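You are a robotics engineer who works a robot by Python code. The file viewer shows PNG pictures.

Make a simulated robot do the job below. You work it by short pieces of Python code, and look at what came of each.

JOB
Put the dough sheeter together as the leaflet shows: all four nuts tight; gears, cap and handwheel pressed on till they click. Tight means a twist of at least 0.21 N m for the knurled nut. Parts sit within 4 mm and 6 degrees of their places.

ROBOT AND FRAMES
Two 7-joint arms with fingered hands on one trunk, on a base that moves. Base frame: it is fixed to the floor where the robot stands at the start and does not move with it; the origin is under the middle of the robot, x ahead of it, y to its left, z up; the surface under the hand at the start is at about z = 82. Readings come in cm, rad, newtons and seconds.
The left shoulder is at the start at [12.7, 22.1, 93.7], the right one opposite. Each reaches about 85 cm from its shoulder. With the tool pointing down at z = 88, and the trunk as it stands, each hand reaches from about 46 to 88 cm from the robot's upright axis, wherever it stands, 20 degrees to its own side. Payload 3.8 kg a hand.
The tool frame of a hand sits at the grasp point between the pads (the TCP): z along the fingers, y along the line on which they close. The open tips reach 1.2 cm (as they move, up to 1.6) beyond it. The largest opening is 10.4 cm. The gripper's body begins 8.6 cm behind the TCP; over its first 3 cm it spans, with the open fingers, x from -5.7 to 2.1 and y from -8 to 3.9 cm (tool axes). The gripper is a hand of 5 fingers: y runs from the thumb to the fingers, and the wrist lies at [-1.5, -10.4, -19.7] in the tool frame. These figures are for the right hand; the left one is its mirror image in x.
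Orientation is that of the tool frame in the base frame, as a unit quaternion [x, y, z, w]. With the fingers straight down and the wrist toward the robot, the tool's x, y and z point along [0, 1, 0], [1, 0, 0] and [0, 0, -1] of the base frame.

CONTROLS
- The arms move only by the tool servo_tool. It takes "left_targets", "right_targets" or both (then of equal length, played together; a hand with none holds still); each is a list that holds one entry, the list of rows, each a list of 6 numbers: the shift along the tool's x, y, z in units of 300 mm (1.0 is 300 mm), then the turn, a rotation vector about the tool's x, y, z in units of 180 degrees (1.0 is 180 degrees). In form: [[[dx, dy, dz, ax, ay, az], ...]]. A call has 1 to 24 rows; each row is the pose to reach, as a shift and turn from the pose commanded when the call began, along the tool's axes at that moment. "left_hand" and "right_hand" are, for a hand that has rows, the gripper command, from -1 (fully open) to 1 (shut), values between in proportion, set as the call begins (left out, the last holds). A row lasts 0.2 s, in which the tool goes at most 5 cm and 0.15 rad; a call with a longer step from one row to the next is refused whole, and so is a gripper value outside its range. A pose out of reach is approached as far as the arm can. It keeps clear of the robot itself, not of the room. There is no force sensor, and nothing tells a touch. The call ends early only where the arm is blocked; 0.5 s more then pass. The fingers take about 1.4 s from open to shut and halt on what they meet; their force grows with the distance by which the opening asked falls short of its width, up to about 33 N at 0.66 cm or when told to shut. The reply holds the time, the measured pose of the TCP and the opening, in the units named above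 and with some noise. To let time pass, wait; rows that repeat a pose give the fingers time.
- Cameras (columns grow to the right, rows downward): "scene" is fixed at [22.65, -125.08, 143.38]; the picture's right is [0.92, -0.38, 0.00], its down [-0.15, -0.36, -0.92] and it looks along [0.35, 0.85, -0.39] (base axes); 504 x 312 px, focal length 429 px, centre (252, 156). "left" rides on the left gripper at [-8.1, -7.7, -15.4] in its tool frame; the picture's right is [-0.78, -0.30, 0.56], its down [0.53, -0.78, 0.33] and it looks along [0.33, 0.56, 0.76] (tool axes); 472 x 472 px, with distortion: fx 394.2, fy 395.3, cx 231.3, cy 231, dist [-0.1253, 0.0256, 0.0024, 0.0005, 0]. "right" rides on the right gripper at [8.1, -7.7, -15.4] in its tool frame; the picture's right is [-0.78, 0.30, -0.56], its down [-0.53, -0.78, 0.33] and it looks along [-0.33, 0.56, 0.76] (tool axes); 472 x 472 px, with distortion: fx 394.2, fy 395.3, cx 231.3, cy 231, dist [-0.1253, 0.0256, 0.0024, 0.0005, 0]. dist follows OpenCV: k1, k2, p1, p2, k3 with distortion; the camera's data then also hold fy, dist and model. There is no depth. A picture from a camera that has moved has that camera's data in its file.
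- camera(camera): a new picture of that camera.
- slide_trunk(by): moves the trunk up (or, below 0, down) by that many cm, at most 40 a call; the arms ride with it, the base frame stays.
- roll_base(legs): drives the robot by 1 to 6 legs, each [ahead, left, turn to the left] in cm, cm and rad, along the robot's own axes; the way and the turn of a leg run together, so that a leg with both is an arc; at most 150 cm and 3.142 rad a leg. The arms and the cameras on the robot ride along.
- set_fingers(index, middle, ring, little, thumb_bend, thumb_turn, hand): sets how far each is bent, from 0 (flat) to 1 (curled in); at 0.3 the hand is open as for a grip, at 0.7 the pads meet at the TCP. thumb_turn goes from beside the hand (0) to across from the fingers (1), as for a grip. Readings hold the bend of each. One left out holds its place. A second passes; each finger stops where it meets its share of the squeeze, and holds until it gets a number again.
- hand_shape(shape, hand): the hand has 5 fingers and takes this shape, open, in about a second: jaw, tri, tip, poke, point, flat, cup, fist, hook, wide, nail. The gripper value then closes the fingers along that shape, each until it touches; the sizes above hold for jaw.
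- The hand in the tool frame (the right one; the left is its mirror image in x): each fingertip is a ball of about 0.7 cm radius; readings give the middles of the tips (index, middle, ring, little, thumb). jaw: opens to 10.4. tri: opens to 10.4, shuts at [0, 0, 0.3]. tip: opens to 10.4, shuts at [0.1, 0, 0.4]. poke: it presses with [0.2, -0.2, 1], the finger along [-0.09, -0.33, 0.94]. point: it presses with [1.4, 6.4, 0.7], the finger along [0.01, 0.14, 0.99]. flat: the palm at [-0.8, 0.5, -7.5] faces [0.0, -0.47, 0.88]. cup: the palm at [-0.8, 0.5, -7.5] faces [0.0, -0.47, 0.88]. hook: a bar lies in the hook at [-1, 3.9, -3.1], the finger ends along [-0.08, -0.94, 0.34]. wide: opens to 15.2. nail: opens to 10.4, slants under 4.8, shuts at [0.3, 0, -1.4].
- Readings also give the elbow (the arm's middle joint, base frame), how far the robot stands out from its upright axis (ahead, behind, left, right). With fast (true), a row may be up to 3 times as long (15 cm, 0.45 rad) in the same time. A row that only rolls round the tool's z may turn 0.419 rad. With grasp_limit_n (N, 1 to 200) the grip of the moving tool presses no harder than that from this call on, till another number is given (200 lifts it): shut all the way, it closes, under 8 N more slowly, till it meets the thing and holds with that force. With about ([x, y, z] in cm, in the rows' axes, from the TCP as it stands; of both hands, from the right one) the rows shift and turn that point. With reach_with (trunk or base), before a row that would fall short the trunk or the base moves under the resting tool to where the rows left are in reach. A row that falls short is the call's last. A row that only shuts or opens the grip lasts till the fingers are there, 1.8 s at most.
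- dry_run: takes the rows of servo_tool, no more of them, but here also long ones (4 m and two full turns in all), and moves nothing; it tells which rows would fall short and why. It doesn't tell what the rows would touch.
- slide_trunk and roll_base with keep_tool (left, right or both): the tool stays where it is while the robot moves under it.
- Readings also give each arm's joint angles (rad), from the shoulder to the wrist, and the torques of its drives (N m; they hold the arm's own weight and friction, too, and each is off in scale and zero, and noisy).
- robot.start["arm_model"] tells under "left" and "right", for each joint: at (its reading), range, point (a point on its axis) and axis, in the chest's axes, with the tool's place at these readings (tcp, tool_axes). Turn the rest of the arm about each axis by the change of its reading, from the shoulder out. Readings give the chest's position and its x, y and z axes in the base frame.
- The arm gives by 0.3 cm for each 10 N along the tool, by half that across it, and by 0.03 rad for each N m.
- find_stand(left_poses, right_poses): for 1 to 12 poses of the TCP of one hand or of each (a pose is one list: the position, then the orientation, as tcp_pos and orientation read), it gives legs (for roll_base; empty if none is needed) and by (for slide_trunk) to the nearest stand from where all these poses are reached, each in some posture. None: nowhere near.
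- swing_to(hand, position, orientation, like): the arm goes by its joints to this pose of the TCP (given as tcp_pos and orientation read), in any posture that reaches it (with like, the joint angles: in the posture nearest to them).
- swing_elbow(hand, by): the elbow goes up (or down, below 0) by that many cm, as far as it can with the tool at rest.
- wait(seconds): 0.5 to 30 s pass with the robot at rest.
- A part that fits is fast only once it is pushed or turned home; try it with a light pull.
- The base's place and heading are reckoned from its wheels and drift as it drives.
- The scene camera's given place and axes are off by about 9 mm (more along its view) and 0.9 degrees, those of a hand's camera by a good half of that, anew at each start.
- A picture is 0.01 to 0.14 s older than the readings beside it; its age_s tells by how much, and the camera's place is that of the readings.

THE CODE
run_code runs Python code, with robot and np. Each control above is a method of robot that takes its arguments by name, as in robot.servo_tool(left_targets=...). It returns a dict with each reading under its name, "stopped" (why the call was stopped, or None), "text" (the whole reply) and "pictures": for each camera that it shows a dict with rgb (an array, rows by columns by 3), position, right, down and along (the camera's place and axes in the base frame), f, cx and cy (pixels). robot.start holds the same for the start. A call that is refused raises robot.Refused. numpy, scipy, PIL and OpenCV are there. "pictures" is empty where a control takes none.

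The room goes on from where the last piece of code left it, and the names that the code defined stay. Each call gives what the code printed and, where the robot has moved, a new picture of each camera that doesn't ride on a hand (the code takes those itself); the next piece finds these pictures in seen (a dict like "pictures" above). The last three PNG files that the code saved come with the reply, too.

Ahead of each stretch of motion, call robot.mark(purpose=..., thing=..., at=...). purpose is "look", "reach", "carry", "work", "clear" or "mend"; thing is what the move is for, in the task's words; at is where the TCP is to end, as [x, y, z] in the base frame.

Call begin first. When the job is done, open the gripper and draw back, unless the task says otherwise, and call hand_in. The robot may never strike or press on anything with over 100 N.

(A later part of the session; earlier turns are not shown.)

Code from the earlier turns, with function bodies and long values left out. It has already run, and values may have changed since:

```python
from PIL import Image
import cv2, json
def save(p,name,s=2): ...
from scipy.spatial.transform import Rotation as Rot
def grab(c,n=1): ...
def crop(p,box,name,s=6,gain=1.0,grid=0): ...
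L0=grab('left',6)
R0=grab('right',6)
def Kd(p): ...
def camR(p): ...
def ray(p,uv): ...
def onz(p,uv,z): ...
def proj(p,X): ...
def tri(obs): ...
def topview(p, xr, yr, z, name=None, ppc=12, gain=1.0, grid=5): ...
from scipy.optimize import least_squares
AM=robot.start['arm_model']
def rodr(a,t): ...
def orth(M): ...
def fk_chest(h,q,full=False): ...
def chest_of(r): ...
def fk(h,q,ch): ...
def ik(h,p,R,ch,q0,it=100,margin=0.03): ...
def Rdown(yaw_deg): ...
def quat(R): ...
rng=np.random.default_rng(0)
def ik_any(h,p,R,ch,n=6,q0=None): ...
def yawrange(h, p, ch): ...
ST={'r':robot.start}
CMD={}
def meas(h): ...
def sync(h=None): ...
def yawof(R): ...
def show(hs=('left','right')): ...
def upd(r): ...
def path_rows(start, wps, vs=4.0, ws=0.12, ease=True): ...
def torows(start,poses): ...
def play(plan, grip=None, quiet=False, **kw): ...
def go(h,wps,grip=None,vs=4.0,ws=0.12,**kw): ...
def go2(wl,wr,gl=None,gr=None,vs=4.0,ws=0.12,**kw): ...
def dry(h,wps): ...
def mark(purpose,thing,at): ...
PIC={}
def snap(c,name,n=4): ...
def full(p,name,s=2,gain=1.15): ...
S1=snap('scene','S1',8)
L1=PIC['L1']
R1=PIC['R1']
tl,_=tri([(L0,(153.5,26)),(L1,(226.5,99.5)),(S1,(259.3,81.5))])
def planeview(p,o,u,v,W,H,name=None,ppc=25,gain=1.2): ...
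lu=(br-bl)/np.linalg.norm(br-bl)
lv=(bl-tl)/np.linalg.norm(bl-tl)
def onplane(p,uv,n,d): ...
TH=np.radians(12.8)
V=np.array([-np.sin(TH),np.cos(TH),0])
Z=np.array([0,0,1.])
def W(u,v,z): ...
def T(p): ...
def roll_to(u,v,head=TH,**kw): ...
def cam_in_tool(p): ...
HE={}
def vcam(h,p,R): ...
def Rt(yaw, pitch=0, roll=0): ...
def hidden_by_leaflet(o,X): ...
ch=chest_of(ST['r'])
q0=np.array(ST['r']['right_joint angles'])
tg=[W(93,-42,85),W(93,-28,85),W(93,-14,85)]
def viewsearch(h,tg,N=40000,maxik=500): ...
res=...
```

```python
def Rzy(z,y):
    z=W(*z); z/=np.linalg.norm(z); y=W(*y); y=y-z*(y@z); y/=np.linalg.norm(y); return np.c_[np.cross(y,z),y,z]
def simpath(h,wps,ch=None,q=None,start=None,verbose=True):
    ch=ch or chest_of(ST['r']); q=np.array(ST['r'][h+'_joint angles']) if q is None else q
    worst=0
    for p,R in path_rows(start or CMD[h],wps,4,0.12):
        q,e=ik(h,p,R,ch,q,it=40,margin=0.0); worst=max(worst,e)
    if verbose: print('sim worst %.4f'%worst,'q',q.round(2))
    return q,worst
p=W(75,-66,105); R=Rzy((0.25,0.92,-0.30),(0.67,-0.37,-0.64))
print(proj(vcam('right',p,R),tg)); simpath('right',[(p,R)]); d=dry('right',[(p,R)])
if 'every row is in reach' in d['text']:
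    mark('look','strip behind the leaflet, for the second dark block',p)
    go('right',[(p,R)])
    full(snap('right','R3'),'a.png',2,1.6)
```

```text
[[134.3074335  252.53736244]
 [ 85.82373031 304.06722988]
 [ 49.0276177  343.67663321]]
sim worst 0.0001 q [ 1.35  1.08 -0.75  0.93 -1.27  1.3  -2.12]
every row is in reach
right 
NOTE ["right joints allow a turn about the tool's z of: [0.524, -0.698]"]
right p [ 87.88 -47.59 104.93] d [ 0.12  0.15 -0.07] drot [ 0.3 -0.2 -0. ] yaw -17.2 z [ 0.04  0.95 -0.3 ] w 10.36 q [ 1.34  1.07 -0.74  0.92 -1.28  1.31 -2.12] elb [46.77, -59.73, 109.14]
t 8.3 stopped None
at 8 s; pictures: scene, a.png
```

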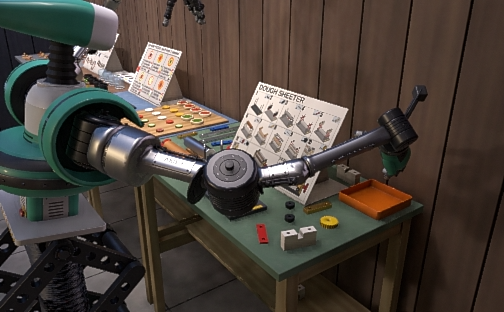

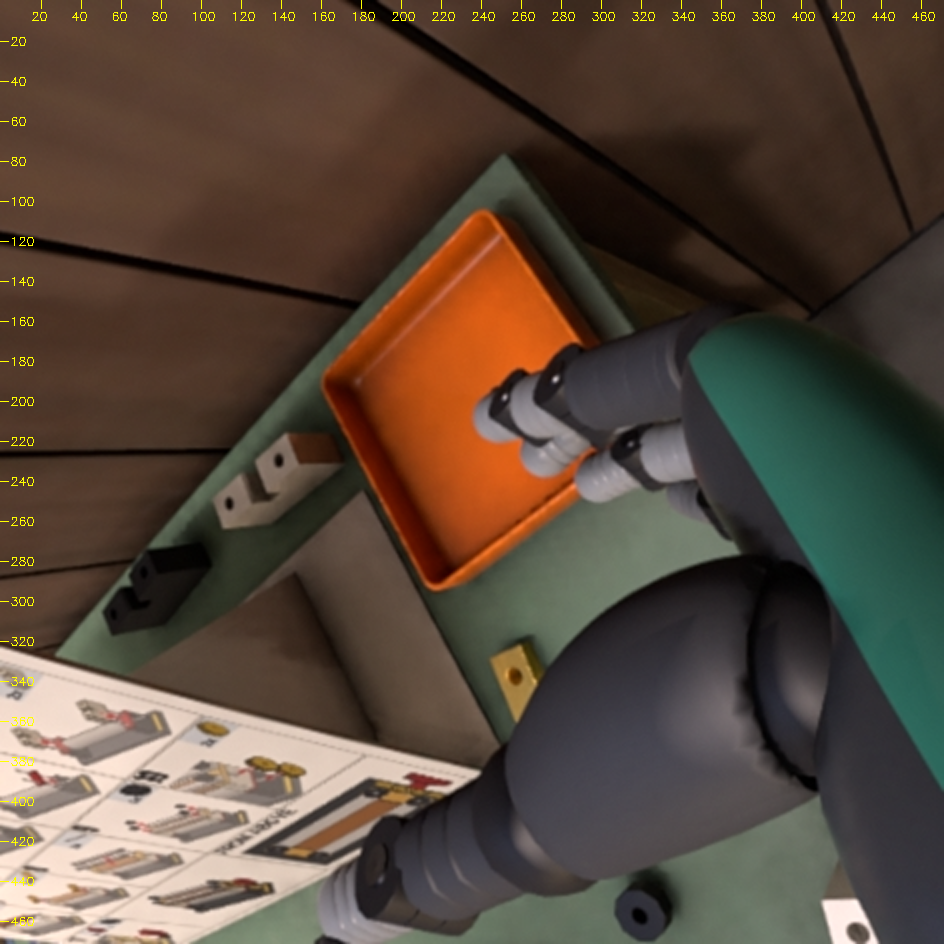

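```python
R3=PIC['R3']
crop(R3,(0,170,260,400),'a.png',5,2.0,grid=10)
for nm,uv in [('light a',(139,230)),('light b',(114.3,251.5)),('dark a',(72,286)),('dark b',(55.5,306.5))]:
    print(nm,[T(onz(R3,uv,z)).round(1) for z in (86.6,87)])
for nm,uv in [('table corner',(252,77)),('back edge',(100,252)),('back edge',(30,326)),('stand corner',(180.5,245)),('wedge back',(147,287)),('wedge foot',(188,368)),('stand front',(249,368))]:
    print(nm,T(onz(R3,uv,82.2)).round(1))
print(tri([(R3,(139,230)),(S1,(355,171.5))]))
S2=snap('scene','S2',6); crop(S2,(300,70,450,230),'b.png',6,1.4,grid=10)
```

```text
light a [array([ 93.6, -46. ,  86.6]), array([ 93.4, -46.4,  87. ])]
light b [array([ 94.2, -40.3,  86.6]), array([ 93.9, -40.7,  87. ])]
dark a [array([ 95.8, -28.7,  86.6]), array([ 95.5, -29.3,  87. ])]
dark b [array([ 95.6, -22.5,  86.6]), array([ 95.3, -23.2,  87. ])]
table corner [ 99.6 -67.7  82.2]
back edge [ 99.1 -32.5  82.2]
back edge [100.4  -4.3  82.2]
stand corner [ 90.2 -47.3  82.2]
wedge back [ 89.1 -38.5  82.2]
wedge foot [ 76.7 -38.7  82.2]
stand front [ 72.7 -47.5  82.2]
(array([101.97699656, -21.88783069,  85.06837212]), array([0.52, 0.52]))
at 8 s; pictures: a.png, b.png
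```

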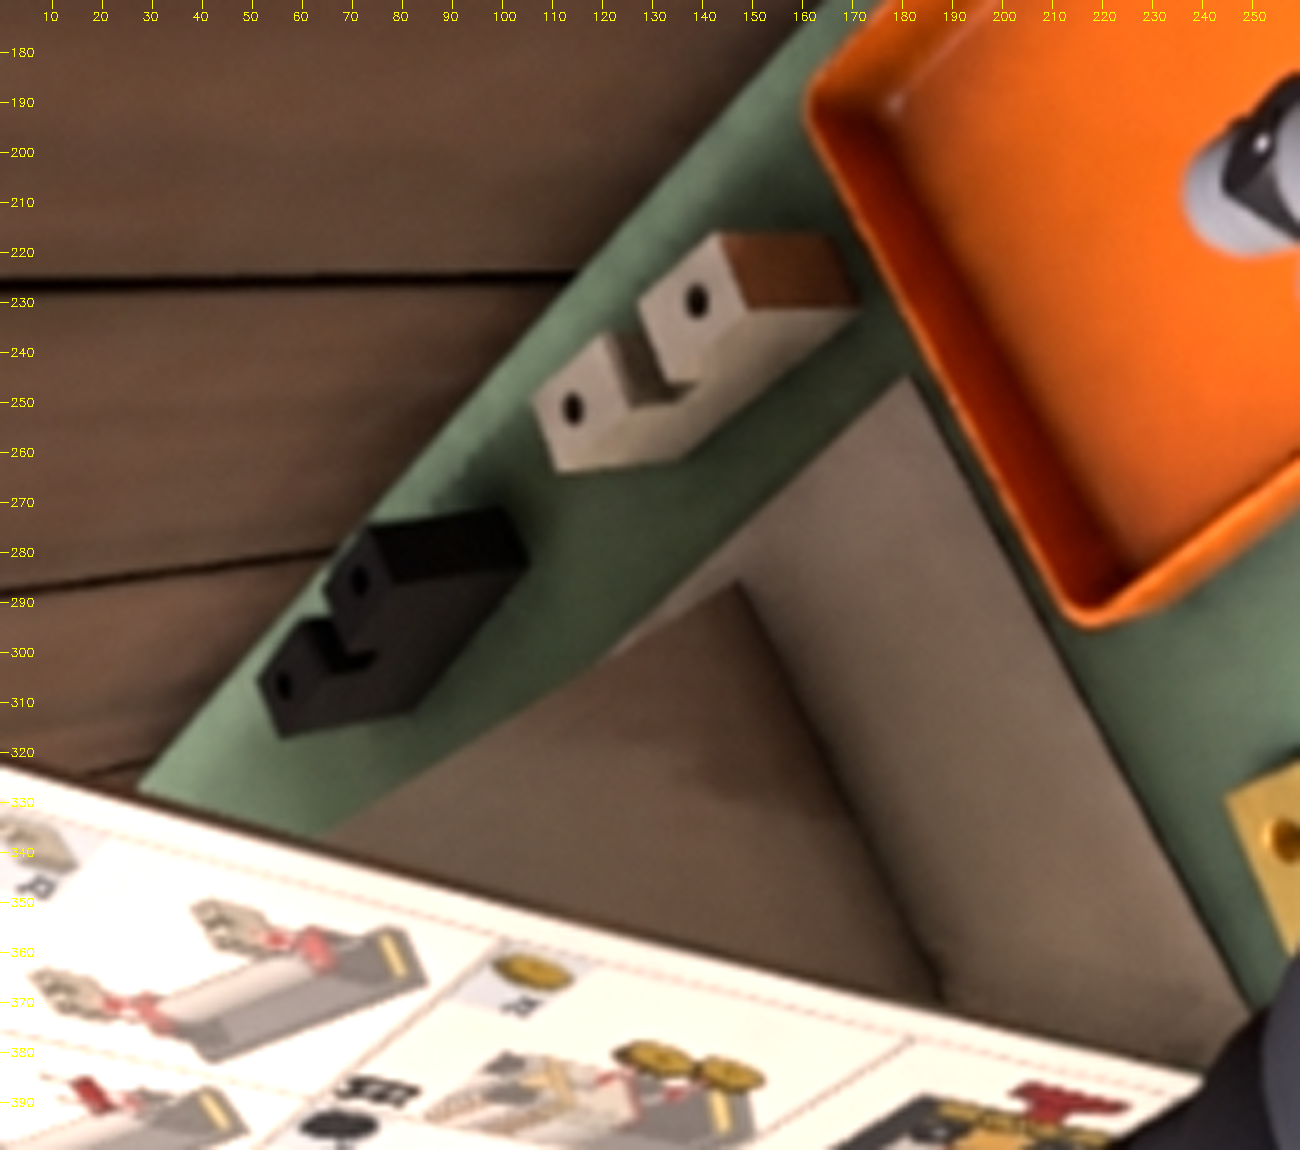

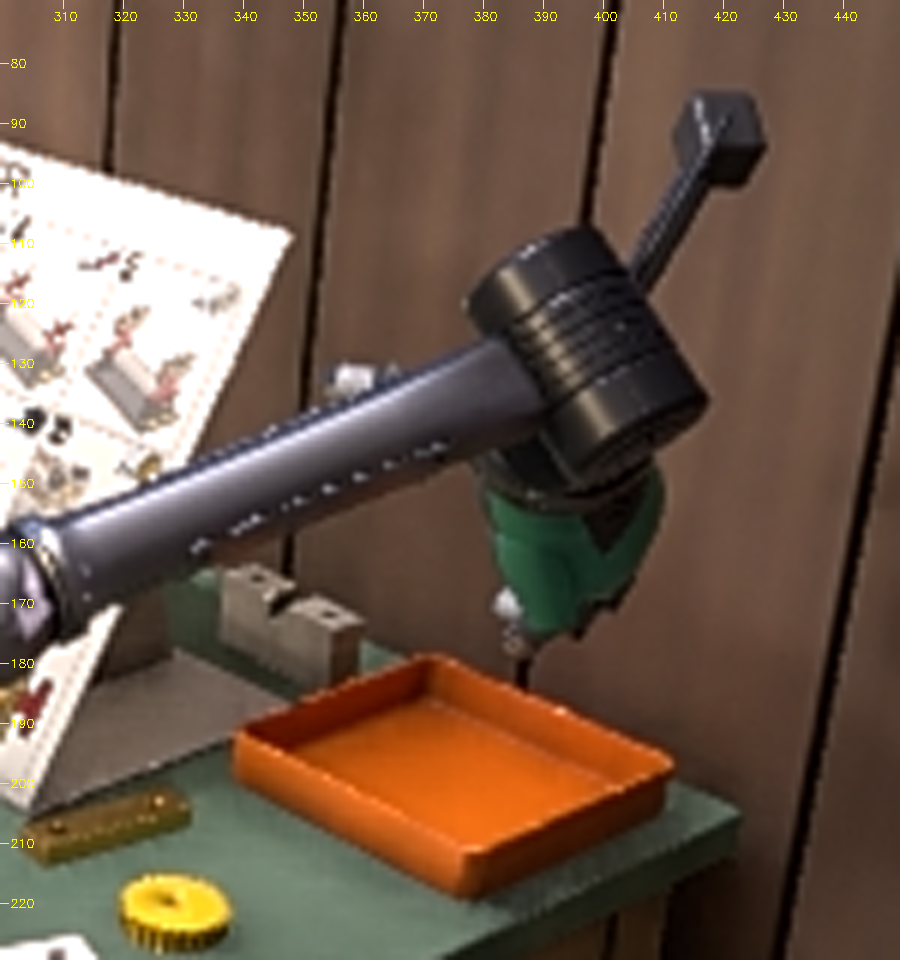

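```python
print('foot',[T(onz(R3,uv,0)).round(1) for uv in [(406,155.5),(455,120),(470,110)]])
def seam(p,uvs):
    v=T(ray(p,uvs)); o=T(p['position']); return [round(float(o[1]+x[1]/x[0]*(u-o[0])),1) for u in (100,104,108) for x in v]
for nm,p,ls in [('R3',R3,[[(412,0),(455,115)],[(190,8),(400,151)],[(0,118),(178,153)],[(0,227),(113,225)],[(0,287),(65,279)]]),
             ('R2',PIC['R2'],[[(183,0),(138,80)],[(385,4),(200,170)],[(470,117),(390,158)]]),
             ('L2',PIC['L2'],[[(265,0),(318,88)],[(92,0),(244,143)],[(0,82),(108,154)]]),
             ('S1',S1,[[(472,3),(450,115)],[(412,3),(392,180)],[(364,3),(353,100)],[(323,3),(318,95)],[(291,3),(289,85)]])]:
    for l in ls: print(nm,seam(p,l))
```

```text
foot [array([101.4, -70.5,   0. ]), array([100.6, -86.5,   0. ]), array([100.2, -91.1,   0. ])]
R3 [-87.2, -86.8, -88.7, -88.2, -90.2, -89.6]
R3 [-70.3, -70.8, -69.4, -69.9, -68.5, -69.0]
R3 [-54.1, -54.2, -50.9, -50.9, -47.7, -47.7]
R3 [-38.1, -38.4, -32.6, -32.9, -27.1, -27.4]
R3 [-23.0, -23.1, -15.3, -15.5, -7.7, -7.8]
R2 [-35.4, -35.9, -35.0, -35.6, -34.6, -35.2]
R2 [-51.9, -52.1, -53.0, -53.3, -54.1, -54.4]
R2 [-69.0, -68.6, -71.7, -71.3, -74.4, -74.0]
L2 [-21.3, -20.6, -21.5, -20.8, -21.7, -21.0]
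L2 [-4.5, -4.2, -3.5, -3.1, -2.5, -2.1]
L2 [12.2, 13.1, 14.6, 15.5, 16.9, 17.9]
S1 [-68.9, -68.6, -66.7, -66.3, -64.5, -64.1]
S1 [-52.3, -53.8, -49.5, -51.0, -46.7, -48.2]
S1 [-35.8, -35.0, -32.3, -31.5, -28.9, -28.1]
S1 [-18.5, -18.7, -14.3, -14.6, -10.2, -10.5]
S1 [-2.2, -2.6, 2.5, 2.1, 7.2, 6.8]
at 8 s; pictures: none, as the robot has not moved
```

```python
print('wedge edge',[T(onplane(R3,uv,V,-38.6)).round(1) for uv in [(147,286.5),(122,299),(100,313),(66,336)]])
print('wedge S',[T(onplane(S1,uv,V,-37.3)).round(1) for uv in [(328,177.5),(326.5,160)]])
L2=PIC['L2']
crop(L0,(335,160,435,250),'a.png',10,2.2,grid=10)
crop(L1,(365,205,455,285),'b.png',10,2.2,grid=10)
crop(L2,(360,295,445,380),'c.png',10,2.2,grid=10)
```

```text
wedge edge [array([ 89.2, -38.6,  82.3]), array([ 88. , -38.6,  87.3]), array([ 86.7, -38.6,  91.3]), array([ 84.9, -38.6,  96.6])]
wedge S [array([ 88.7, -37.3,  82.3]), array([ 87.4, -37.3,  88.9])]
at 8 s; pictures: a.png, b.png, c.png
```

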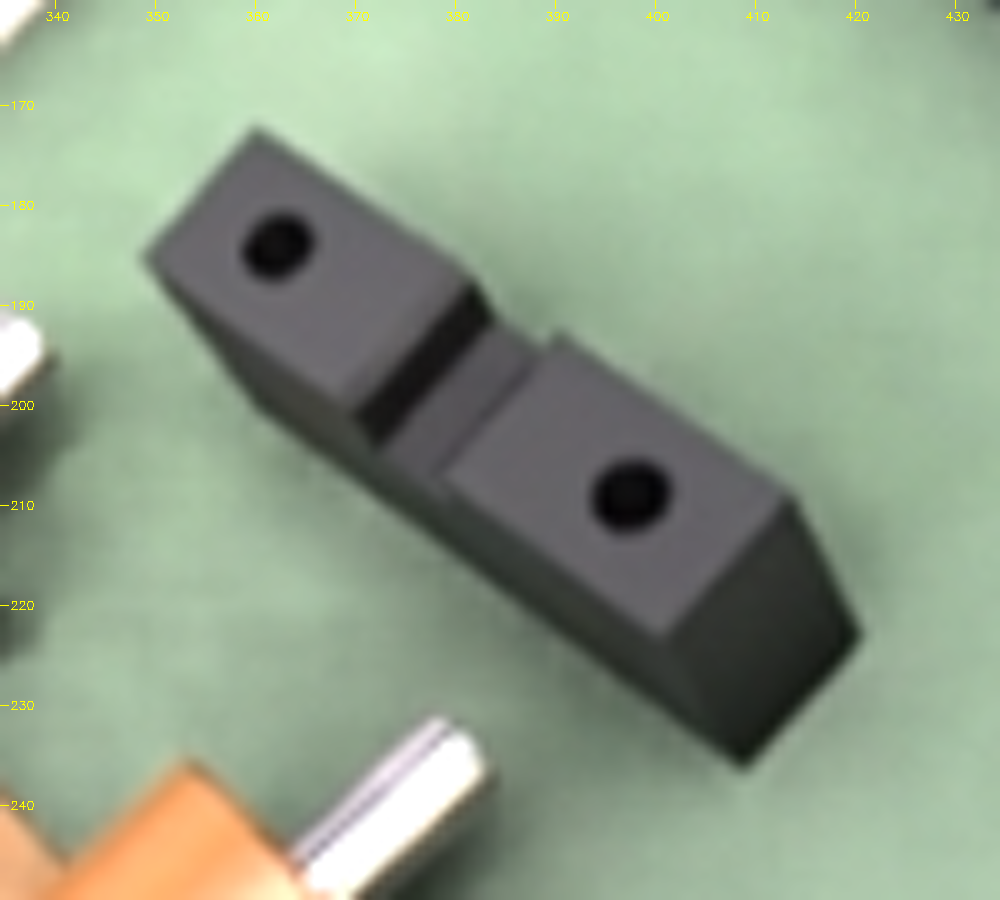

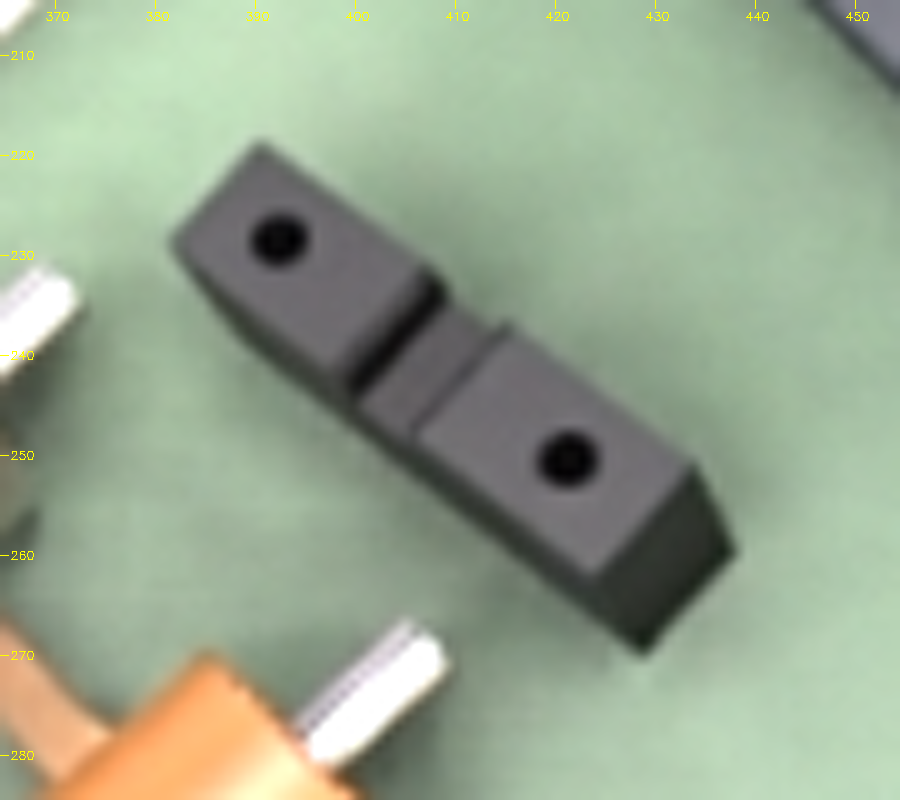

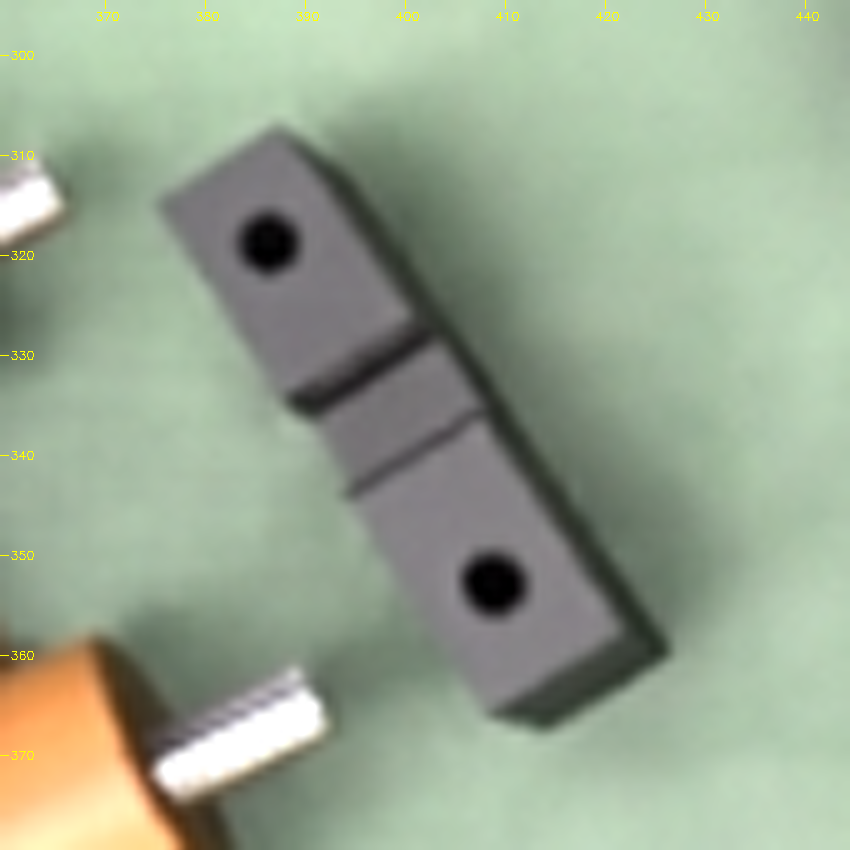

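```python
from scipy.ndimage import map_coordinates, gaussian_filter
def seg(a,b,step=0.25,trim=0.15):
    a=np.array(a,float); b=np.array(b,float); L=np.linalg.norm(b-a); n=step if isinstance(step,int) else max(2,int(L/step))
    s=np.linspace(trim/L,1-trim/L,n)[:,None]
    return np.c_[a+(b-a)*s,np.tile((b-a)/L,(n,1))]
def circ(c,r,n=16,ax=2):
    t=np.linspace(0,2*np.pi,n,endpoint=False); e=np.eye(3); a=e[(ax+1)%3]; b=e[(ax+2)%3]
    return np.c_[np.array(c)+r*(np.outer(np.cos(t),a)+np.outer(np.sin(t),b)),-np.outer(np.sin(t),a)+np.outer(np.cos(t),b)]
def boxedges(lo,hi,n=(24,7,10)):
    out=[]
    for ax in range(3):
        if n[ax]==0: continue
        o=[k for k in range(3) if k!=ax]
        for i in (0,1):
            for j in (0,1):
                a=np.array(lo,float); b=np.array(lo,float); b[ax]=hi[ax]
                for k,s in zip(o,(i,j)): a[k]=b[k]=(lo,hi)[s][k]
                out.append(seg(a,b,n[ax]))
    return np.vstack(out)
def hitbox(o,P,lo,hi,eps=0.03):
    lo=np.array(lo)+eps; hi=np.array(hi)-eps; d=P-o
    with np.errstate(divide='ignore',invalid='ignore'):
        t1=(lo-o)/d; t2=(hi-o)/d
    tn=np.nanmax(np.minimum(t1,t2),1); tf=np.nanmin(np.maximum(t1,t2),1)
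    return (tn<tf)&(tn<1)&(tf>0)
# models: origin at the middle of the top face, x along the length; return points+tangents, visibility
def m_block(d,o):
    L,Wd,H,sw,sd,hs,hr=[d[k] for k in ('L','W','H','sw','sd','hs','hr')]; E=[]
    for s in (-1,1):
        for t in (-1,1):
            E+=[seg((s*sw/2,t*Wd/2,0),(s*L/2,t*Wd/2,0),12),seg((s*L/2,t*Wd/2,0),(s*L/2,t*Wd/2,-H),10),seg((s*sw/2,t*Wd/2,0),(s*sw/2,t*Wd/2,-sd),3)]
        E+=[seg((s*L/2,-Wd/2,0),(s*L/2,Wd/2,0),8),seg((s*L/2,-Wd/2,-H),(s*L/2,Wd/2,-H),8),seg((-L/2,s*Wd/2,-H),(L/2,s*Wd/2,-H),24),
            seg((s*sw/2,-Wd/2,0),(s*sw/2,Wd/2,0),6),seg((s*sw/2,-Wd/2,-sd),(s*sw/2,Wd/2,-sd),5),circ((s*hs/2,0,0),hr,20)]
    E=np.vstack(E); P=E[:,:3]
    vis=~(hitbox(o,P,(-L/2,-Wd/2,-H),(-sw/2,Wd/2,0))|hitbox(o,P,(sw/2,-Wd/2,-H),(L/2,Wd/2,0))|hitbox(o,P,(-L/2,-Wd/2,-H),(L/2,Wd/2,-sd)))
    return E,vis
def m_plate(d,o):
    L,Wd,H,hs,hr=[d[k] for k in ('L','W','H','hs','hr')]
    E=np.vstack([boxedges((-L/2,-Wd/2,-H),(L/2,Wd/2,0),(d.get('n',26),8,0)),circ((hs/2,0,0),hr,20),circ((-hs/2,0,0),hr,20)]); P=E[:,:3]
    vis=~hitbox(o,P,(-L/2,-Wd/2,-H),(L/2,Wd/2,0),0.01)
    if d.get('sil',True):  # keep only outline edges: drop top edges above a visible side
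        top=np.abs(P[:,2])<1e-6
        for ax,hf in ((0,L/2),(1,Wd/2)):
            for s in (-1,1):
                if s*o[ax]>hf: vis&=~(top&(np.abs(P[:,ax]-s*hf)<1e-6))
    return E,vis
def cylsil(o,a,b,r,n):
    a=np.array(a,float);b=np.array(b,float); ax=(b-a)/np.linalg.norm(b-a); w=o-a; w=w-ax*(w@ax); D=np.linalg.norm(w); w/=D; s=np.cross(ax,w); c=min(r/D,0.99)
    return np.vstack([seg(a+r*(c*w+k*np.sqrt(1-c*c)*s),b+r*(c*w+k*np.sqrt(1-c*c)*s),n,0.1) for k in (-1,1)])
def Rz(deg): return Rot.from_euler('z',deg,degrees=True).as_matrix()
def pose_t(u,v,z,yaw): return (W(u,v,z),Rz(yaw+np.degrees(TH)))
def desc(pose):
    p,R=pose; x=T(R[:,0]); return 'uvz %s yaw %.2f zaxis %s'%(T(p).round(2),np.degrees(np.arctan2(x[1],x[0])),T(R[:,2]).round(3))
def modelpx(p,model,d,pose):
    o=pose[1].T@(np.array(p['position'])-pose[0]); E,vis=model(d,o)
    X=E[:,:3]@pose[1].T+pose[0]; Tn=E[:,3:]@pose[1].T
    uv=proj(p,X); t=proj(p,X+0.01*Tn)-uv; t/=np.linalg.norm(t,axis=1,keepdims=True)+1e-12
    return uv,np.c_[-t[:,1],t[:,0]],vis
def findedges(p,uv,n,rad,thr=2.0):
    im=np.asarray(p['rgb'],np.float32); s=np.arange(-rad-1.5,rad+1.51,0.25)
    t=np.c_[n[:,1],-n[:,0]]; prof=0
    for k in (-0.7,0,0.7):
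        Q=uv[:,None,:]+s[None,:,None]*n[:,None,:]+k*t[:,None,:]
        prof=prof+cv2.remap(im,Q[...,0].astype(np.float32),Q[...,1].astype(np.float32),cv2.INTER_CUBIC)/3
    g=np.linalg.norm(prof[:,4:]-prof[:,:-4],axis=2); s=s[2:-2]
    pk=np.zeros_like(g,bool); pk[:,1:-1]=(g[:,1:-1]>=g[:,:-2])&(g[:,1:-1]>=g[:,2:])
    sc=np.where(pk&(np.abs(s)<=rad),np.sqrt(g)*np.exp(-0.5*(s/(0.8*rad))**2),0); i=np.clip(sc.argmax(1),1,len(s)-2); k=np.arange(len(i))
    a,b,c=g[k,i-1],g[k,i],g[k,i+1]; off=s[i]+0.25*np.clip(0.5*(a-c)/(a-2*b+c-1e-9),-1,1)
    ok=(b>thr)&(sc.max(1)>0)&(uv>3).all(1)&(uv[:,0]<im.shape[1]-4)&(uv[:,1]<im.shape[0]-4)
    return off,ok,b
def inmask(p,uv):
    m=p.get('mask')
    if m is None: return np.zeros(len(uv),bool)
    i=np.clip(np.round(uv).astype(int),0,[m.shape[1]-1,m.shape[0]-1]); return m[i[:,1],i[:,0]]>0
def setmask(p,polys):
    m=np.zeros(p['rgb'].shape[:2],np.uint8)
    for q in polys: cv2.fillPoly(m,[np.array(q,np.int32)],1)
    p['mask']=m
def fit(pics,model,d,pose,dof='xyzabc',dims=(),rads=(5,4,3,2,1.5,1.5),thr=3.0,prior=None,verbose=True):
    d=dict(d); idx=['xyzabc'.index(c) for c in dof]; P0=pose
    def app(x):
        v=np.zeros(6); v[idx]=x[:len(idx)]; dd=dict(d0)
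        for k,nm in enumerate(dims): dd[nm]=d0[nm]+x[len(idx)+k]
        return (P0[0]+v[:3],Rot.from_rotvec(v[3:]).as_matrix()@P0[1]),dd,v
    d0=dict(d); x=np.zeros(len(idx)+len(dims))
    for rad in rads:
        pose,d,_=app(x); obs=[]
        for p in pics:
            uv,n,vis=modelpx(p,model,d,pose); off,ok,g=findedges(p,uv,n,rad,thr); ok&=vis&~inmask(p,uv)
            obs.append((p,ok,(uv+off[:,None]*n)[ok],n[ok],np.clip(g[ok]/12,0.4,1)))
        def f(x):
            ps,dd,v=app(x); r=[((modelpx(p,model,dd,ps)[0][ok]-q)*n).sum(1)*w for p,ok,q,n,w in obs]
            if prior is not None: r.append(0.3*v/np.array(prior))
            return np.concatenate(r)
        s=least_squares(f,x,loss='soft_l1' if rad>2 else 'cauchy',f_scale=max(0.3,rad/6),diff_step=None,max_nfev=15); x=s.x
    pose,d,_=app(x); r=s.fun
    if verbose:
        try: sd=np.sqrt(np.diag(np.linalg.inv(s.jac.T@s.jac)))*0.4
        except Exception: sd=0
        print(desc(pose),{k:round(float(d[k]),3) for k in dims},'n',len(r),'med %.2f'%np.median(np.abs(r)),'sd',np.round(sd,3))
    return pose,d
def overlay(p,items,name,s=None,gain=1.5,box=None,pad=15,pts=None,ret=False):
    uvs=[]
    for model,d,pose in items:
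        uv,n,vis=modelpx(p,model,d,pose); uvs.append(uv[vis&~inmask(p,uv)])
    H,Wd=p['rgb'].shape[:2]
    if box is None:
        a=np.vstack(uvs); a=a[(a>-50).all(1)]; box=(max(0,int(a[:,0].min()-pad)),max(0,int(a[:,1].min()-pad)),min(Wd,int(a[:,0].max()+pad)),min(H,int(a[:,1].max()+pad)))
    if s is None: s=int(max(2,min(12,950//max(box[2]-box[0],box[3]-box[1]))))
    crop(p,box,name,s,gain,grid=10 if s>4 else 20); a=np.array(Image.open(name))
    cols=[(255,0,255),(0,255,255),(255,128,0),(0,255,0)]
    if pts is not None: uvs.append(np.array(proj(p,pts)).reshape(-1,2))
    for k,uv in enumerate(uvs):
        for q in uv: cv2.circle(a,(int(((q[0]-box[0]+0.5)*s-0.5)*8),int(((q[1]-box[1]+0.5)*s-0.5)*8)),10,cols[k%4],-1,cv2.LINE_AA,3)
    Image.fromarray(a).save(name)
print(tri([(L0,(362.3,184.1)),(L1,(392.3,228.4))]),tri([(L0,(397.7,209)),(L1,(421.2,250.4))]))
a=onz(L0,(362.3,184.1),86.8); b=onz(L0,(397.7,209),86.8); print(T(a),T(b),np.linalg.norm(a-b))
DB=dict(L=8.6,W=2.2,H=4.8,sw=1.4,sd=1.3,hs=5.8,hr=0.45)
def from2(a,b):
    x=(a-b)/np.linalg.norm(a-b); y=np.cross(Z,x); y/=np.linalg.norm(y); return ((a+b)/2,np.c_[x,y,np.cross(x,y)])
ps,DB1=fit([L0,L1],m_block,DB,from2(a,b),'xyzc',('L','W','H','sw','sd','hs','hr'))
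overlay(L0,[(m_block,DB1,ps)],'a.png',gain=2); overlay(L2,[(m_block,DB1,ps)],'b.png',gain=2)
dark1=ps
```

```text
(array([63.08839875,  4.27097426, 86.54652572]), array([0.04, 0.04])) (array([57.76918253,  2.49566589, 86.35774496]), array([0.04, 0.04]))
[62.32552635 -9.73918265 86.8       ] [ 56.69230737 -10.27046069  86.8       ] 5.658216371870273
uvz [ 59.57 -10.04  86.62] yaw 5.26 zaxis [0. 0. 1.] {'L': 8.482, 'W': 2.22, 'H': 4.751, 'sw': 1.748, 'sd': 1.785, 'hs': 5.658, 'hr': 0.428} n 383 med 0.27 sd [0.063 0.009 0.125 0.003 0.034 0.02  0.056 0.043 0.079 0.033 0.012]
at 8 s; pictures: a.png, b.png
```

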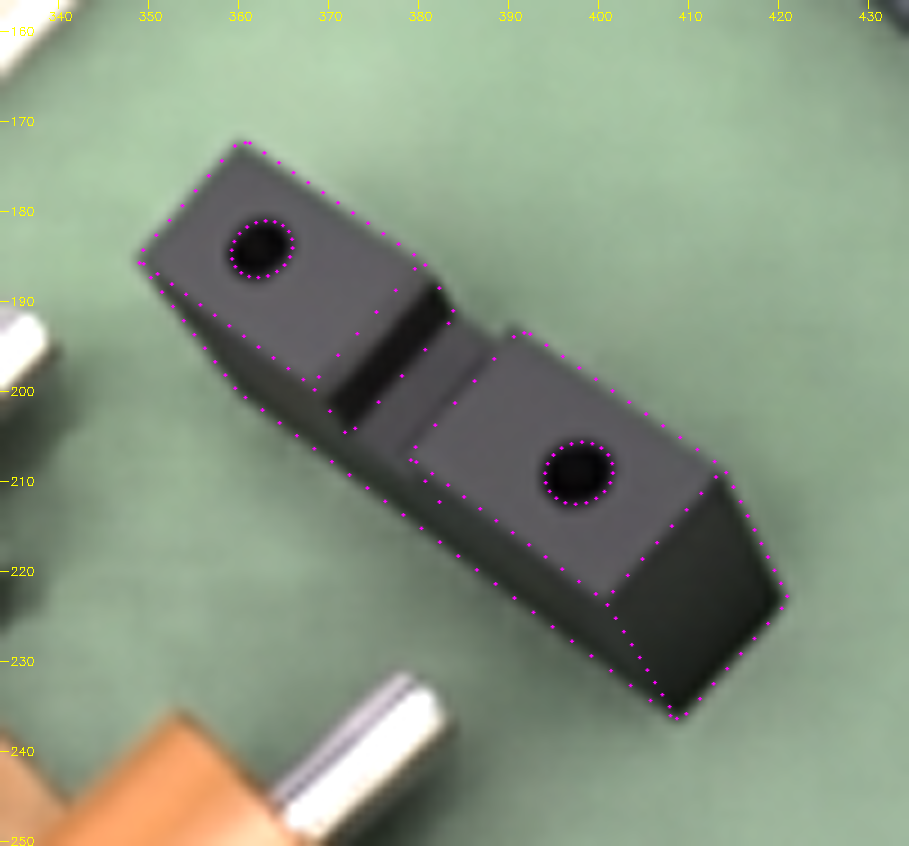

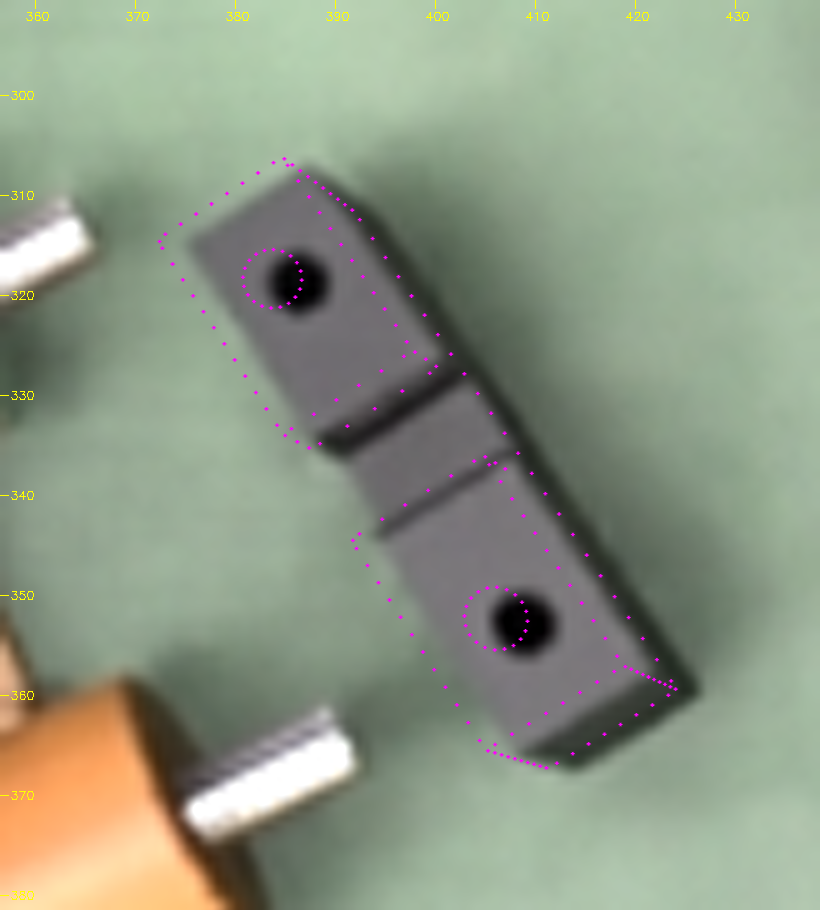

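```python
print([ (T(X).round(1),e) for X,e in (tri([(R0,(207,199)),(R1,(135,253))]),tri([(R0,(193,258)),(R1,(119,299))]),tri([(L0,(437,72)),(L1,(455.5,152))]))])
p1=W(56,-17,108); R1_=Rt(3)
simpath('left',[(p1,R1_),(W(59.4,-10.3,92),Rt(5.3)),(W(59.4,-10.3,85.3),Rt(5.3))])
mark('reach','dark bearing block',W(59.4,-10.3,85.3))
go('left',[(p1,R1_)])
L3=snap('left','L3',6); full(L3,'a.png',2,1.4)
```

```text
[(array([ 58.1, -39.6,  95.8]), array([0.16, 0.16])), (array([ 52. , -38.8,  96.9]), array([0.17, 0.17])), (array([ 59.9, -21.7,  96.3]), array([0., 0.]))]
sim worst 0.0001 q [ 1.55  0.88 -1.64  2.16  0.71 -1.37  1.49]
NOTE ["left joints allow a turn about the tool's z of: [3.84, -2.269]"]
left p [ 58.17  -4.08 108.14] d [-0.2   0.09  0.14] drot [0.1 0.1 0. ] yaw 15.8 z [-0.  0. -1.] w 10.39 q [ 2.12  0.67 -1.48  2.09  1.36 -1.64  1.46] elb [34.83, 24.22, 122.68]
t 10.0 stopped None
at 10 s; pictures: scene, a.png
```

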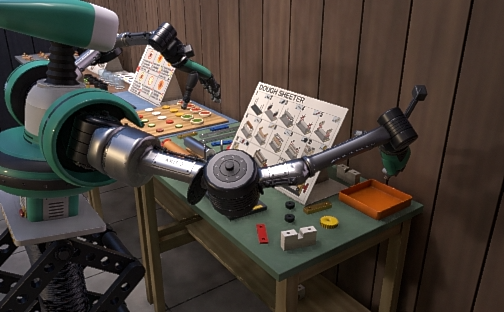

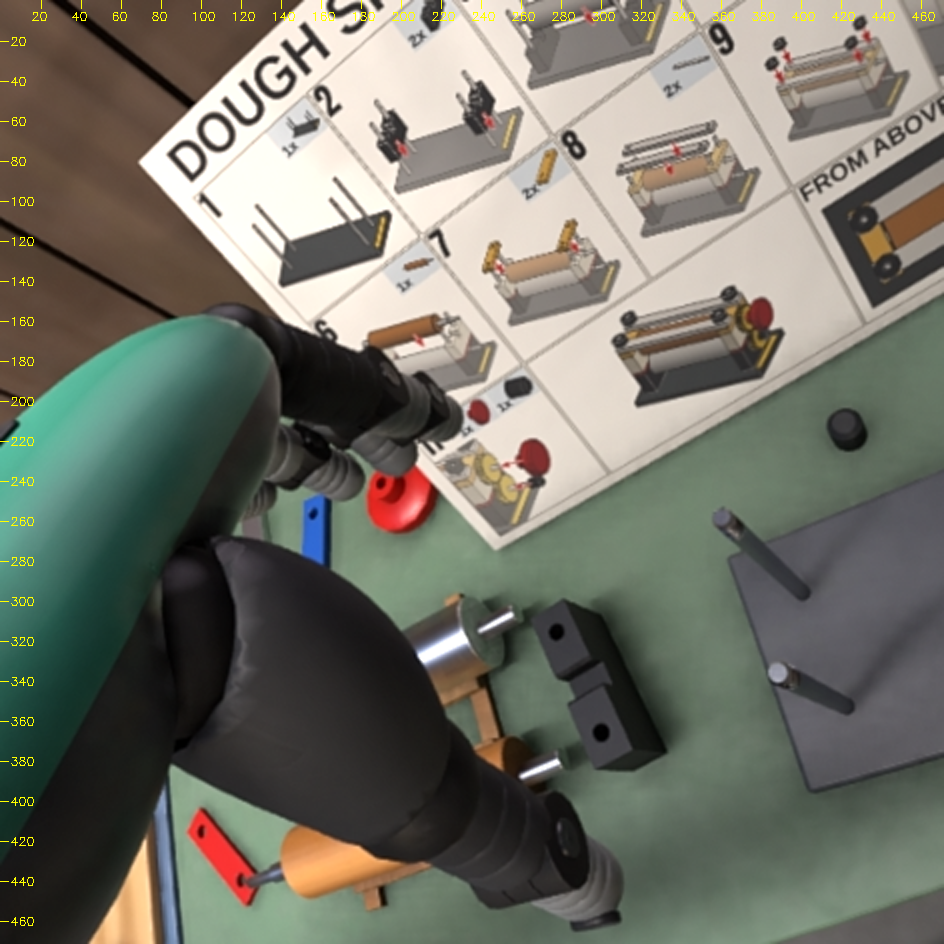

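```python
crop(L3,(345,190,472,400),'a.png',6,1.8,grid=10)
for n in ['L0','L1','L2','L3','R0','R1','R2','R3']:
    c=cam_in_tool(PIC[n]); print(n,c[0].round(3),Rot.from_matrix(HE[PIC[n]['cam']][1].T@c[1]).as_rotvec().round(4))
ps2,_=fit([L2],m_block,DB1,dark1,'xyc')
ps3,_=fit([L3],m_block,DB1,ps2,'xyc',rads=(7,5,4,3,2,1.5))
ps,DB2=fit([L2,L3],m_block,DB1,ps3,'xyzc',('L','W','H','hs','hr'))
overlay(L3,[(m_block,DB2,ps)],'b.png',gain=2)
```

```text
L0 [ -8.112  -7.628 -15.339] [-0.0007 -0.      0.0002]
L1 [ -8.224  -7.56  -15.577] [ 0.0007 -0.0005  0.0005]
L2 [ -8.192  -7.758 -15.564] [-0.      0.0005 -0.0006]
L3 [ -8.083  -7.674 -15.444] [ 0.0031  0.0006 -0.0013]
R0 [  8.19  -7.66 -15.21] [-0.0016  0.0003  0.0001]
R1 [  8.218  -7.492 -15.371] [ 0.0009  0.0006 -0.0004]
R2 [  8.156  -7.571 -15.304] [ 0.0007 -0.0009  0.0003]
R3 [  8.105  -7.637 -15.525] [-0.0041  0.004  -0.0019]
uvz [ 59.33 -10.36  86.62] yaw 5.34 zaxis [0. 0. 1.] {} n 191 med 0.11 sd [0.008 0.007 0.002]
uvz [ 59.51 -10.16  86.62] yaw 5.20 zaxis [0. 0. 1.] {} n 189 med 0.11 sd [0.006 0.006 0.002]
uvz [ 59.27 -10.46  87.35] yaw 5.25 zaxis [0. 0. 1.] {'L': 8.295, 'W': 2.2, 'H': 4.714, 'hs': 5.557, 'hr': 0.418} n 381 med 0.17 sd [0.011 0.014 0.035 0.002 0.025 0.012 0.039 0.035 0.009]
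at 10 s; pictures: a.png, b.png
```

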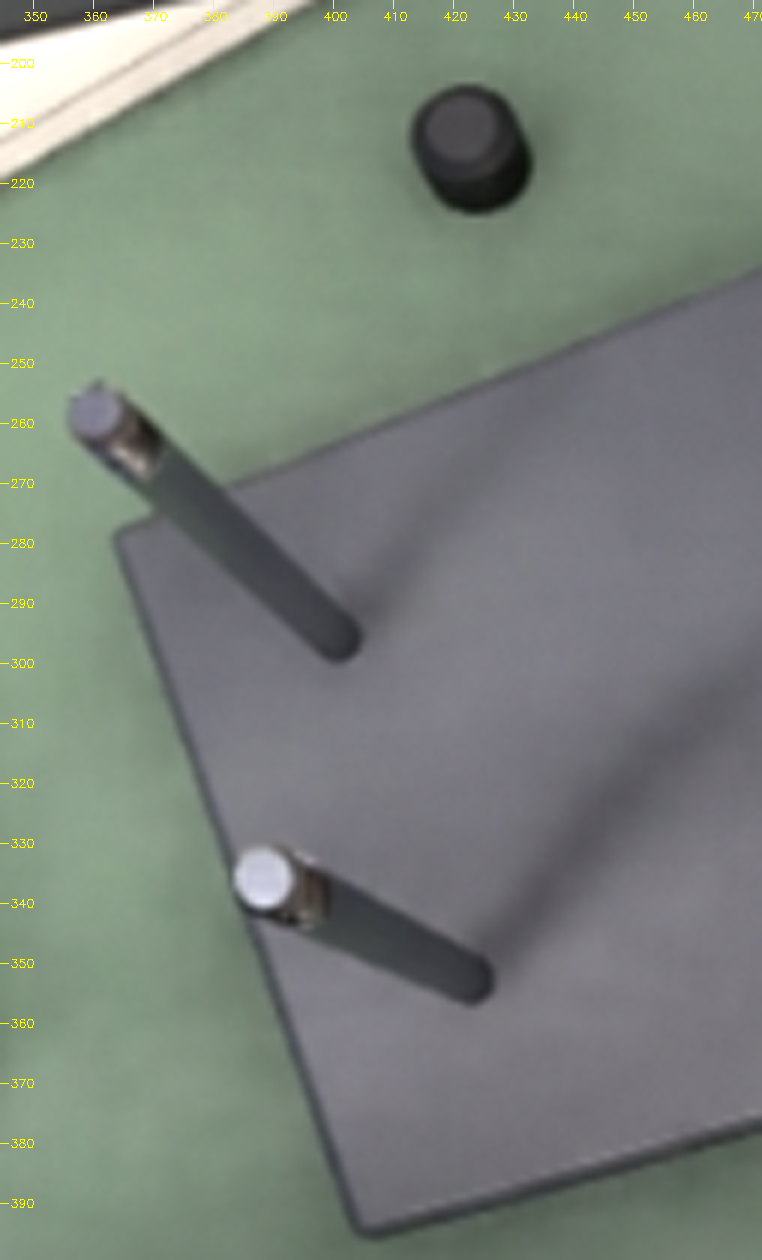

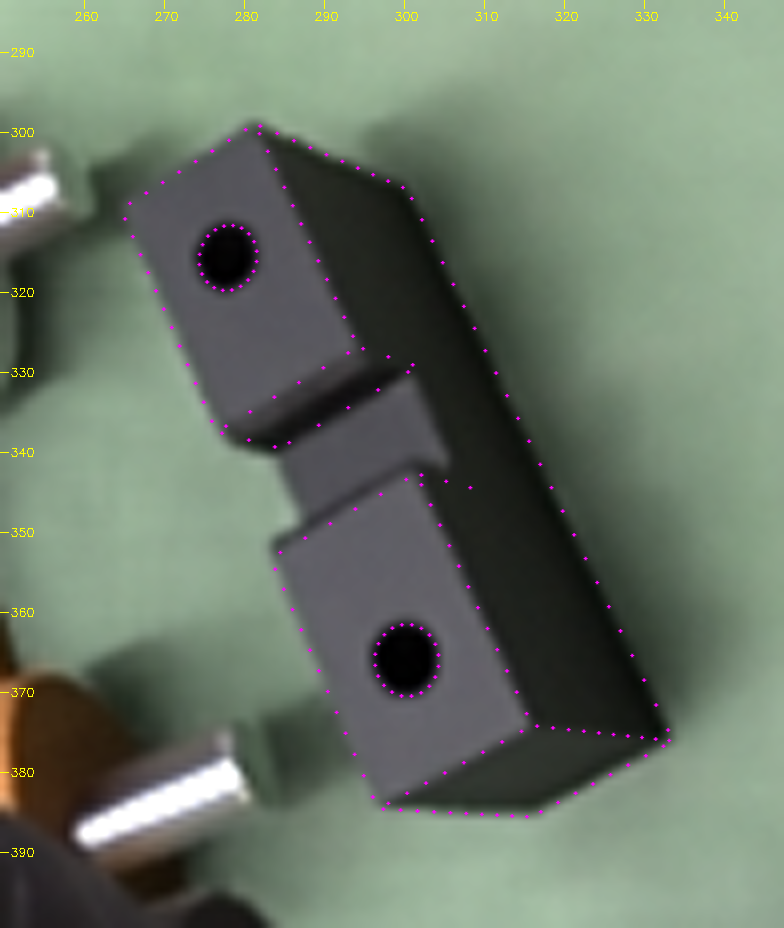

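```python
HM={}
hl=[(0,212),(30,183),(75,160),(105,150),(125,151),(160,166),(195,173),(218,184),(234,203),(230,218),(209,224),(206,236),(190,240),(183,240),(180,250),(150,252),(136,262),(136,272),(175,284),(205,315),(232,362),(268,395),(285,394),(297,418),(314,440),(313,462),(290,469),(270,459),(240,456),(213,434),(185,431),(140,415),(84,386),(70,420),(45,472),(0,472)]
HM['left']=hl; HM['right']=[(471-x,y) for x,y in hl]
for n,p in PIC.items():
    if p['cam']!='scene': setmask(p,[HM[p['cam']]])
    p['stand']=0 if n in('L0','L1','R0','R1','S0','S1','S2') else 1
    p['pos0']=np.array(p['position'],float); p['R0']=camR(p)
LO=tl-0*lu; LV=lv-lu*(lv@lu); LV/=np.linalg.norm(LV); PPC=12
def rect(p):
    a,b=np.meshgrid(np.arange(-1,42,1/PPC),np.arange(-1,31,1/PPC)); X=LO+a[...,None]*lu+b[...,None]*LV
    uv=proj(p,X.reshape(-1,3)).astype(np.float32).reshape(a.shape+(2,))
    g=np.asarray(p['rgb'],np.float32).mean(2)
    im=cv2.remap(g,uv[...,0],uv[...,1],cv2.INTER_CUBIC)
    ok=cv2.remap((1-cv2.dilate(p['mask'],np.ones((7,7),np.uint8))).astype(np.float32),uv[...,0],uv[...,1],cv2.INTER_LINEAR,borderValue=0)>0.99
    ok&=(uv>3).all(-1)&(uv<468).all(-1)
    return cv2.GaussianBlur(im,(0,0),1.2),ok,uv
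# templates
TEMPL=[]
def addtempl(p):
    im,ok,uv=rect(p); okk=cv2.erode(ok.astype(np.uint8),np.ones((41,41),np.uint8)); okk[:25]=0;okk[-25:]=0;okk[:,:25]=0;okk[:,-25:]=0
    for (x,y,_) in TEMPL: cv2.circle(okk,(x,y),35,0,-1)
    c=cv2.goodFeaturesToTrack(im,60,0.03,35,mask=okk,blockSize=15)
    for x,y in c.reshape(-1,2).astype(int): TEMPL.append((int(x),int(y),im[y-18:y+19,x-18:x+19].copy()))
for n in ['L3','R0','R2','L2']: addtempl(PIC[n])
def matchleaf(p,S=22,thr=0.88):
    im,ok,uv=rect(p); out={}
    for k,(x,y,t) in enumerate(TEMPL):
        x0,y0=max(0,x-18-S),max(0,y-18-S); w=im[y0:y+19+S,x0:x+19+S]
        r=cv2.matchTemplate(w,t,cv2.TM_CCOEFF_NORMED); _,m,_,(i,j)=cv2.minMaxLoc(r)
        if m<thr or i in(0,r.shape[1]-1) or j in (0,r.shape[0]-1): continue
        X,Y=x0+i+18,y0+j+18
        if not ok[Y-18:Y+19,X-18:X+19].all(): continue
        fx=0.5*(r[j,i-1]-r[j,i+1])/(r[j,i-1]-2*m+r[j,i+1]); fy=0.5*(r[j-1,i]-r[j+1,i])/(r[j-1,i]-2*m+r[j+1,i])
        out['leaf%d'%k]=np.array([map_coordinates(uv[...,c],[[Y+fy],[X+fx]],order=1)[0] for c in (0,1)],float)
    p.setdefault('obs',{}).update(out); return len(out)
print(len(TEMPL),{n:matchleaf(p) for n,p in PIC.items() if p['cam']!='scene'})
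def blob(p,uv,r=6,dark=True):
    g=np.asarray(p['rgb'],np.float32).max(2); uv=np.array(uv,float)
    for it in range(4):
        yy,xx=np.mgrid[-r-1:r+1.01:0.25,-r-1:r+1.01:0.25]; w=map_coordinates(g,[yy+uv[1],xx+uv[0]],order=1); rr=np.hypot(xx,yy)
        bg=np.median(w[(rr>r-1)&(rr<r+1)]); lo=np.percentile(w[rr<r],8); m=np.clip((bg-w)/(bg-lo+1e-6)*2.5-0.75,0,1)*(rr<r)
        uv=uv+[(m*xx).sum()/m.sum(),(m*yy).sum()/m.sum()]
    return uv
man={'L0':dict(dkA=(362.3,184.1),dkB=(397.7,209),b1B=(227,233.5),b2B=(145,263),hw=(253,176),gear1=(204,156),nut3=(220,123)),
 'L1':dict(dkA=(392.3,228.4),dkB=(421.2,250.4),b1A=(264,238),b1B=(274,262),b2A=(189,264),b2B=(199,283),hw=(297,214),gear1=(248,191),nut3=(263,163),br1A=(220,319),br1B=(235,342),r1A=(254,370),r1B=(281,379)),
 'L2':dict(dkA=(386.3,318.7),dkB=(408.8,352.8),b1A=(261.5,278),b1B=(265,307),b2A=(186,282),hw=(297,266),gear1=(256,221)),
 'L3':dict(dkA=(278,315.7),dkB=(300,366),b1A=(156,256),hw=(190,241),r1A=(100,415),r1B=(120,440)),
 'R0':dict(r2A=(212,311),r2B=(244,346),br2A=(247,161),br2B=(239,192),nut1=(236,245)),
 'R1':dict(r2A=(154,330),r2B=(180,357),br2A=(191.5,204),br2B=(182,231),nut1=(177,277),nut2=(152,237),gear2=(221,249),l1A=(241,310.5),l1B=(228,342)),
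 'R2':dict(r2A=(23,456),br2A=(118,300),br2B=(95,334),nut1=(71,392),nut2=(51,337),gear2=(143,362),l1A=(143,450)),
 'R3':dict(br2A=(257,338),nut2=(320,457),l1A=(428,465))}
for n,d in man.items():
    for k,uv in d.items():
        q=blob(PIC[n],uv,5 if n not in('L3','R3','R2','R0') else 6); PIC[n]['obs'][k]=q
        if np.linalg.norm(q-uv)>1.5: print(n,k,uv,q.round(1))
```

```text
64 {'L0': 23, 'R0': 19, 'L1': 45, 'R1': 34, 'L2': 42, 'R2': 22, 'R3': 25, 'L3': 35}
L0 gear1 (204, 156) [202.2 155.5]
L0 nut3 (220, 123) [222.5 125.1]
L1 b2A (189, 264) [194.1 262.3]
L1 b2B (199, 283) [203.5 281.1]
L1 nut3 (263, 163) [265.3 165.4]
L2 b2A (186, 282) [190.7 280.5]
L3 b1A (156, 256) [161.2 256.7]
L3 hw (190, 241) [192.6 233.8]
L3 r1B (120, 440) [125.5 440.2]
R3 l1A (428, 465) [428.6 466.8]
at 10 s; pictures: none, as the robot has not moved
```

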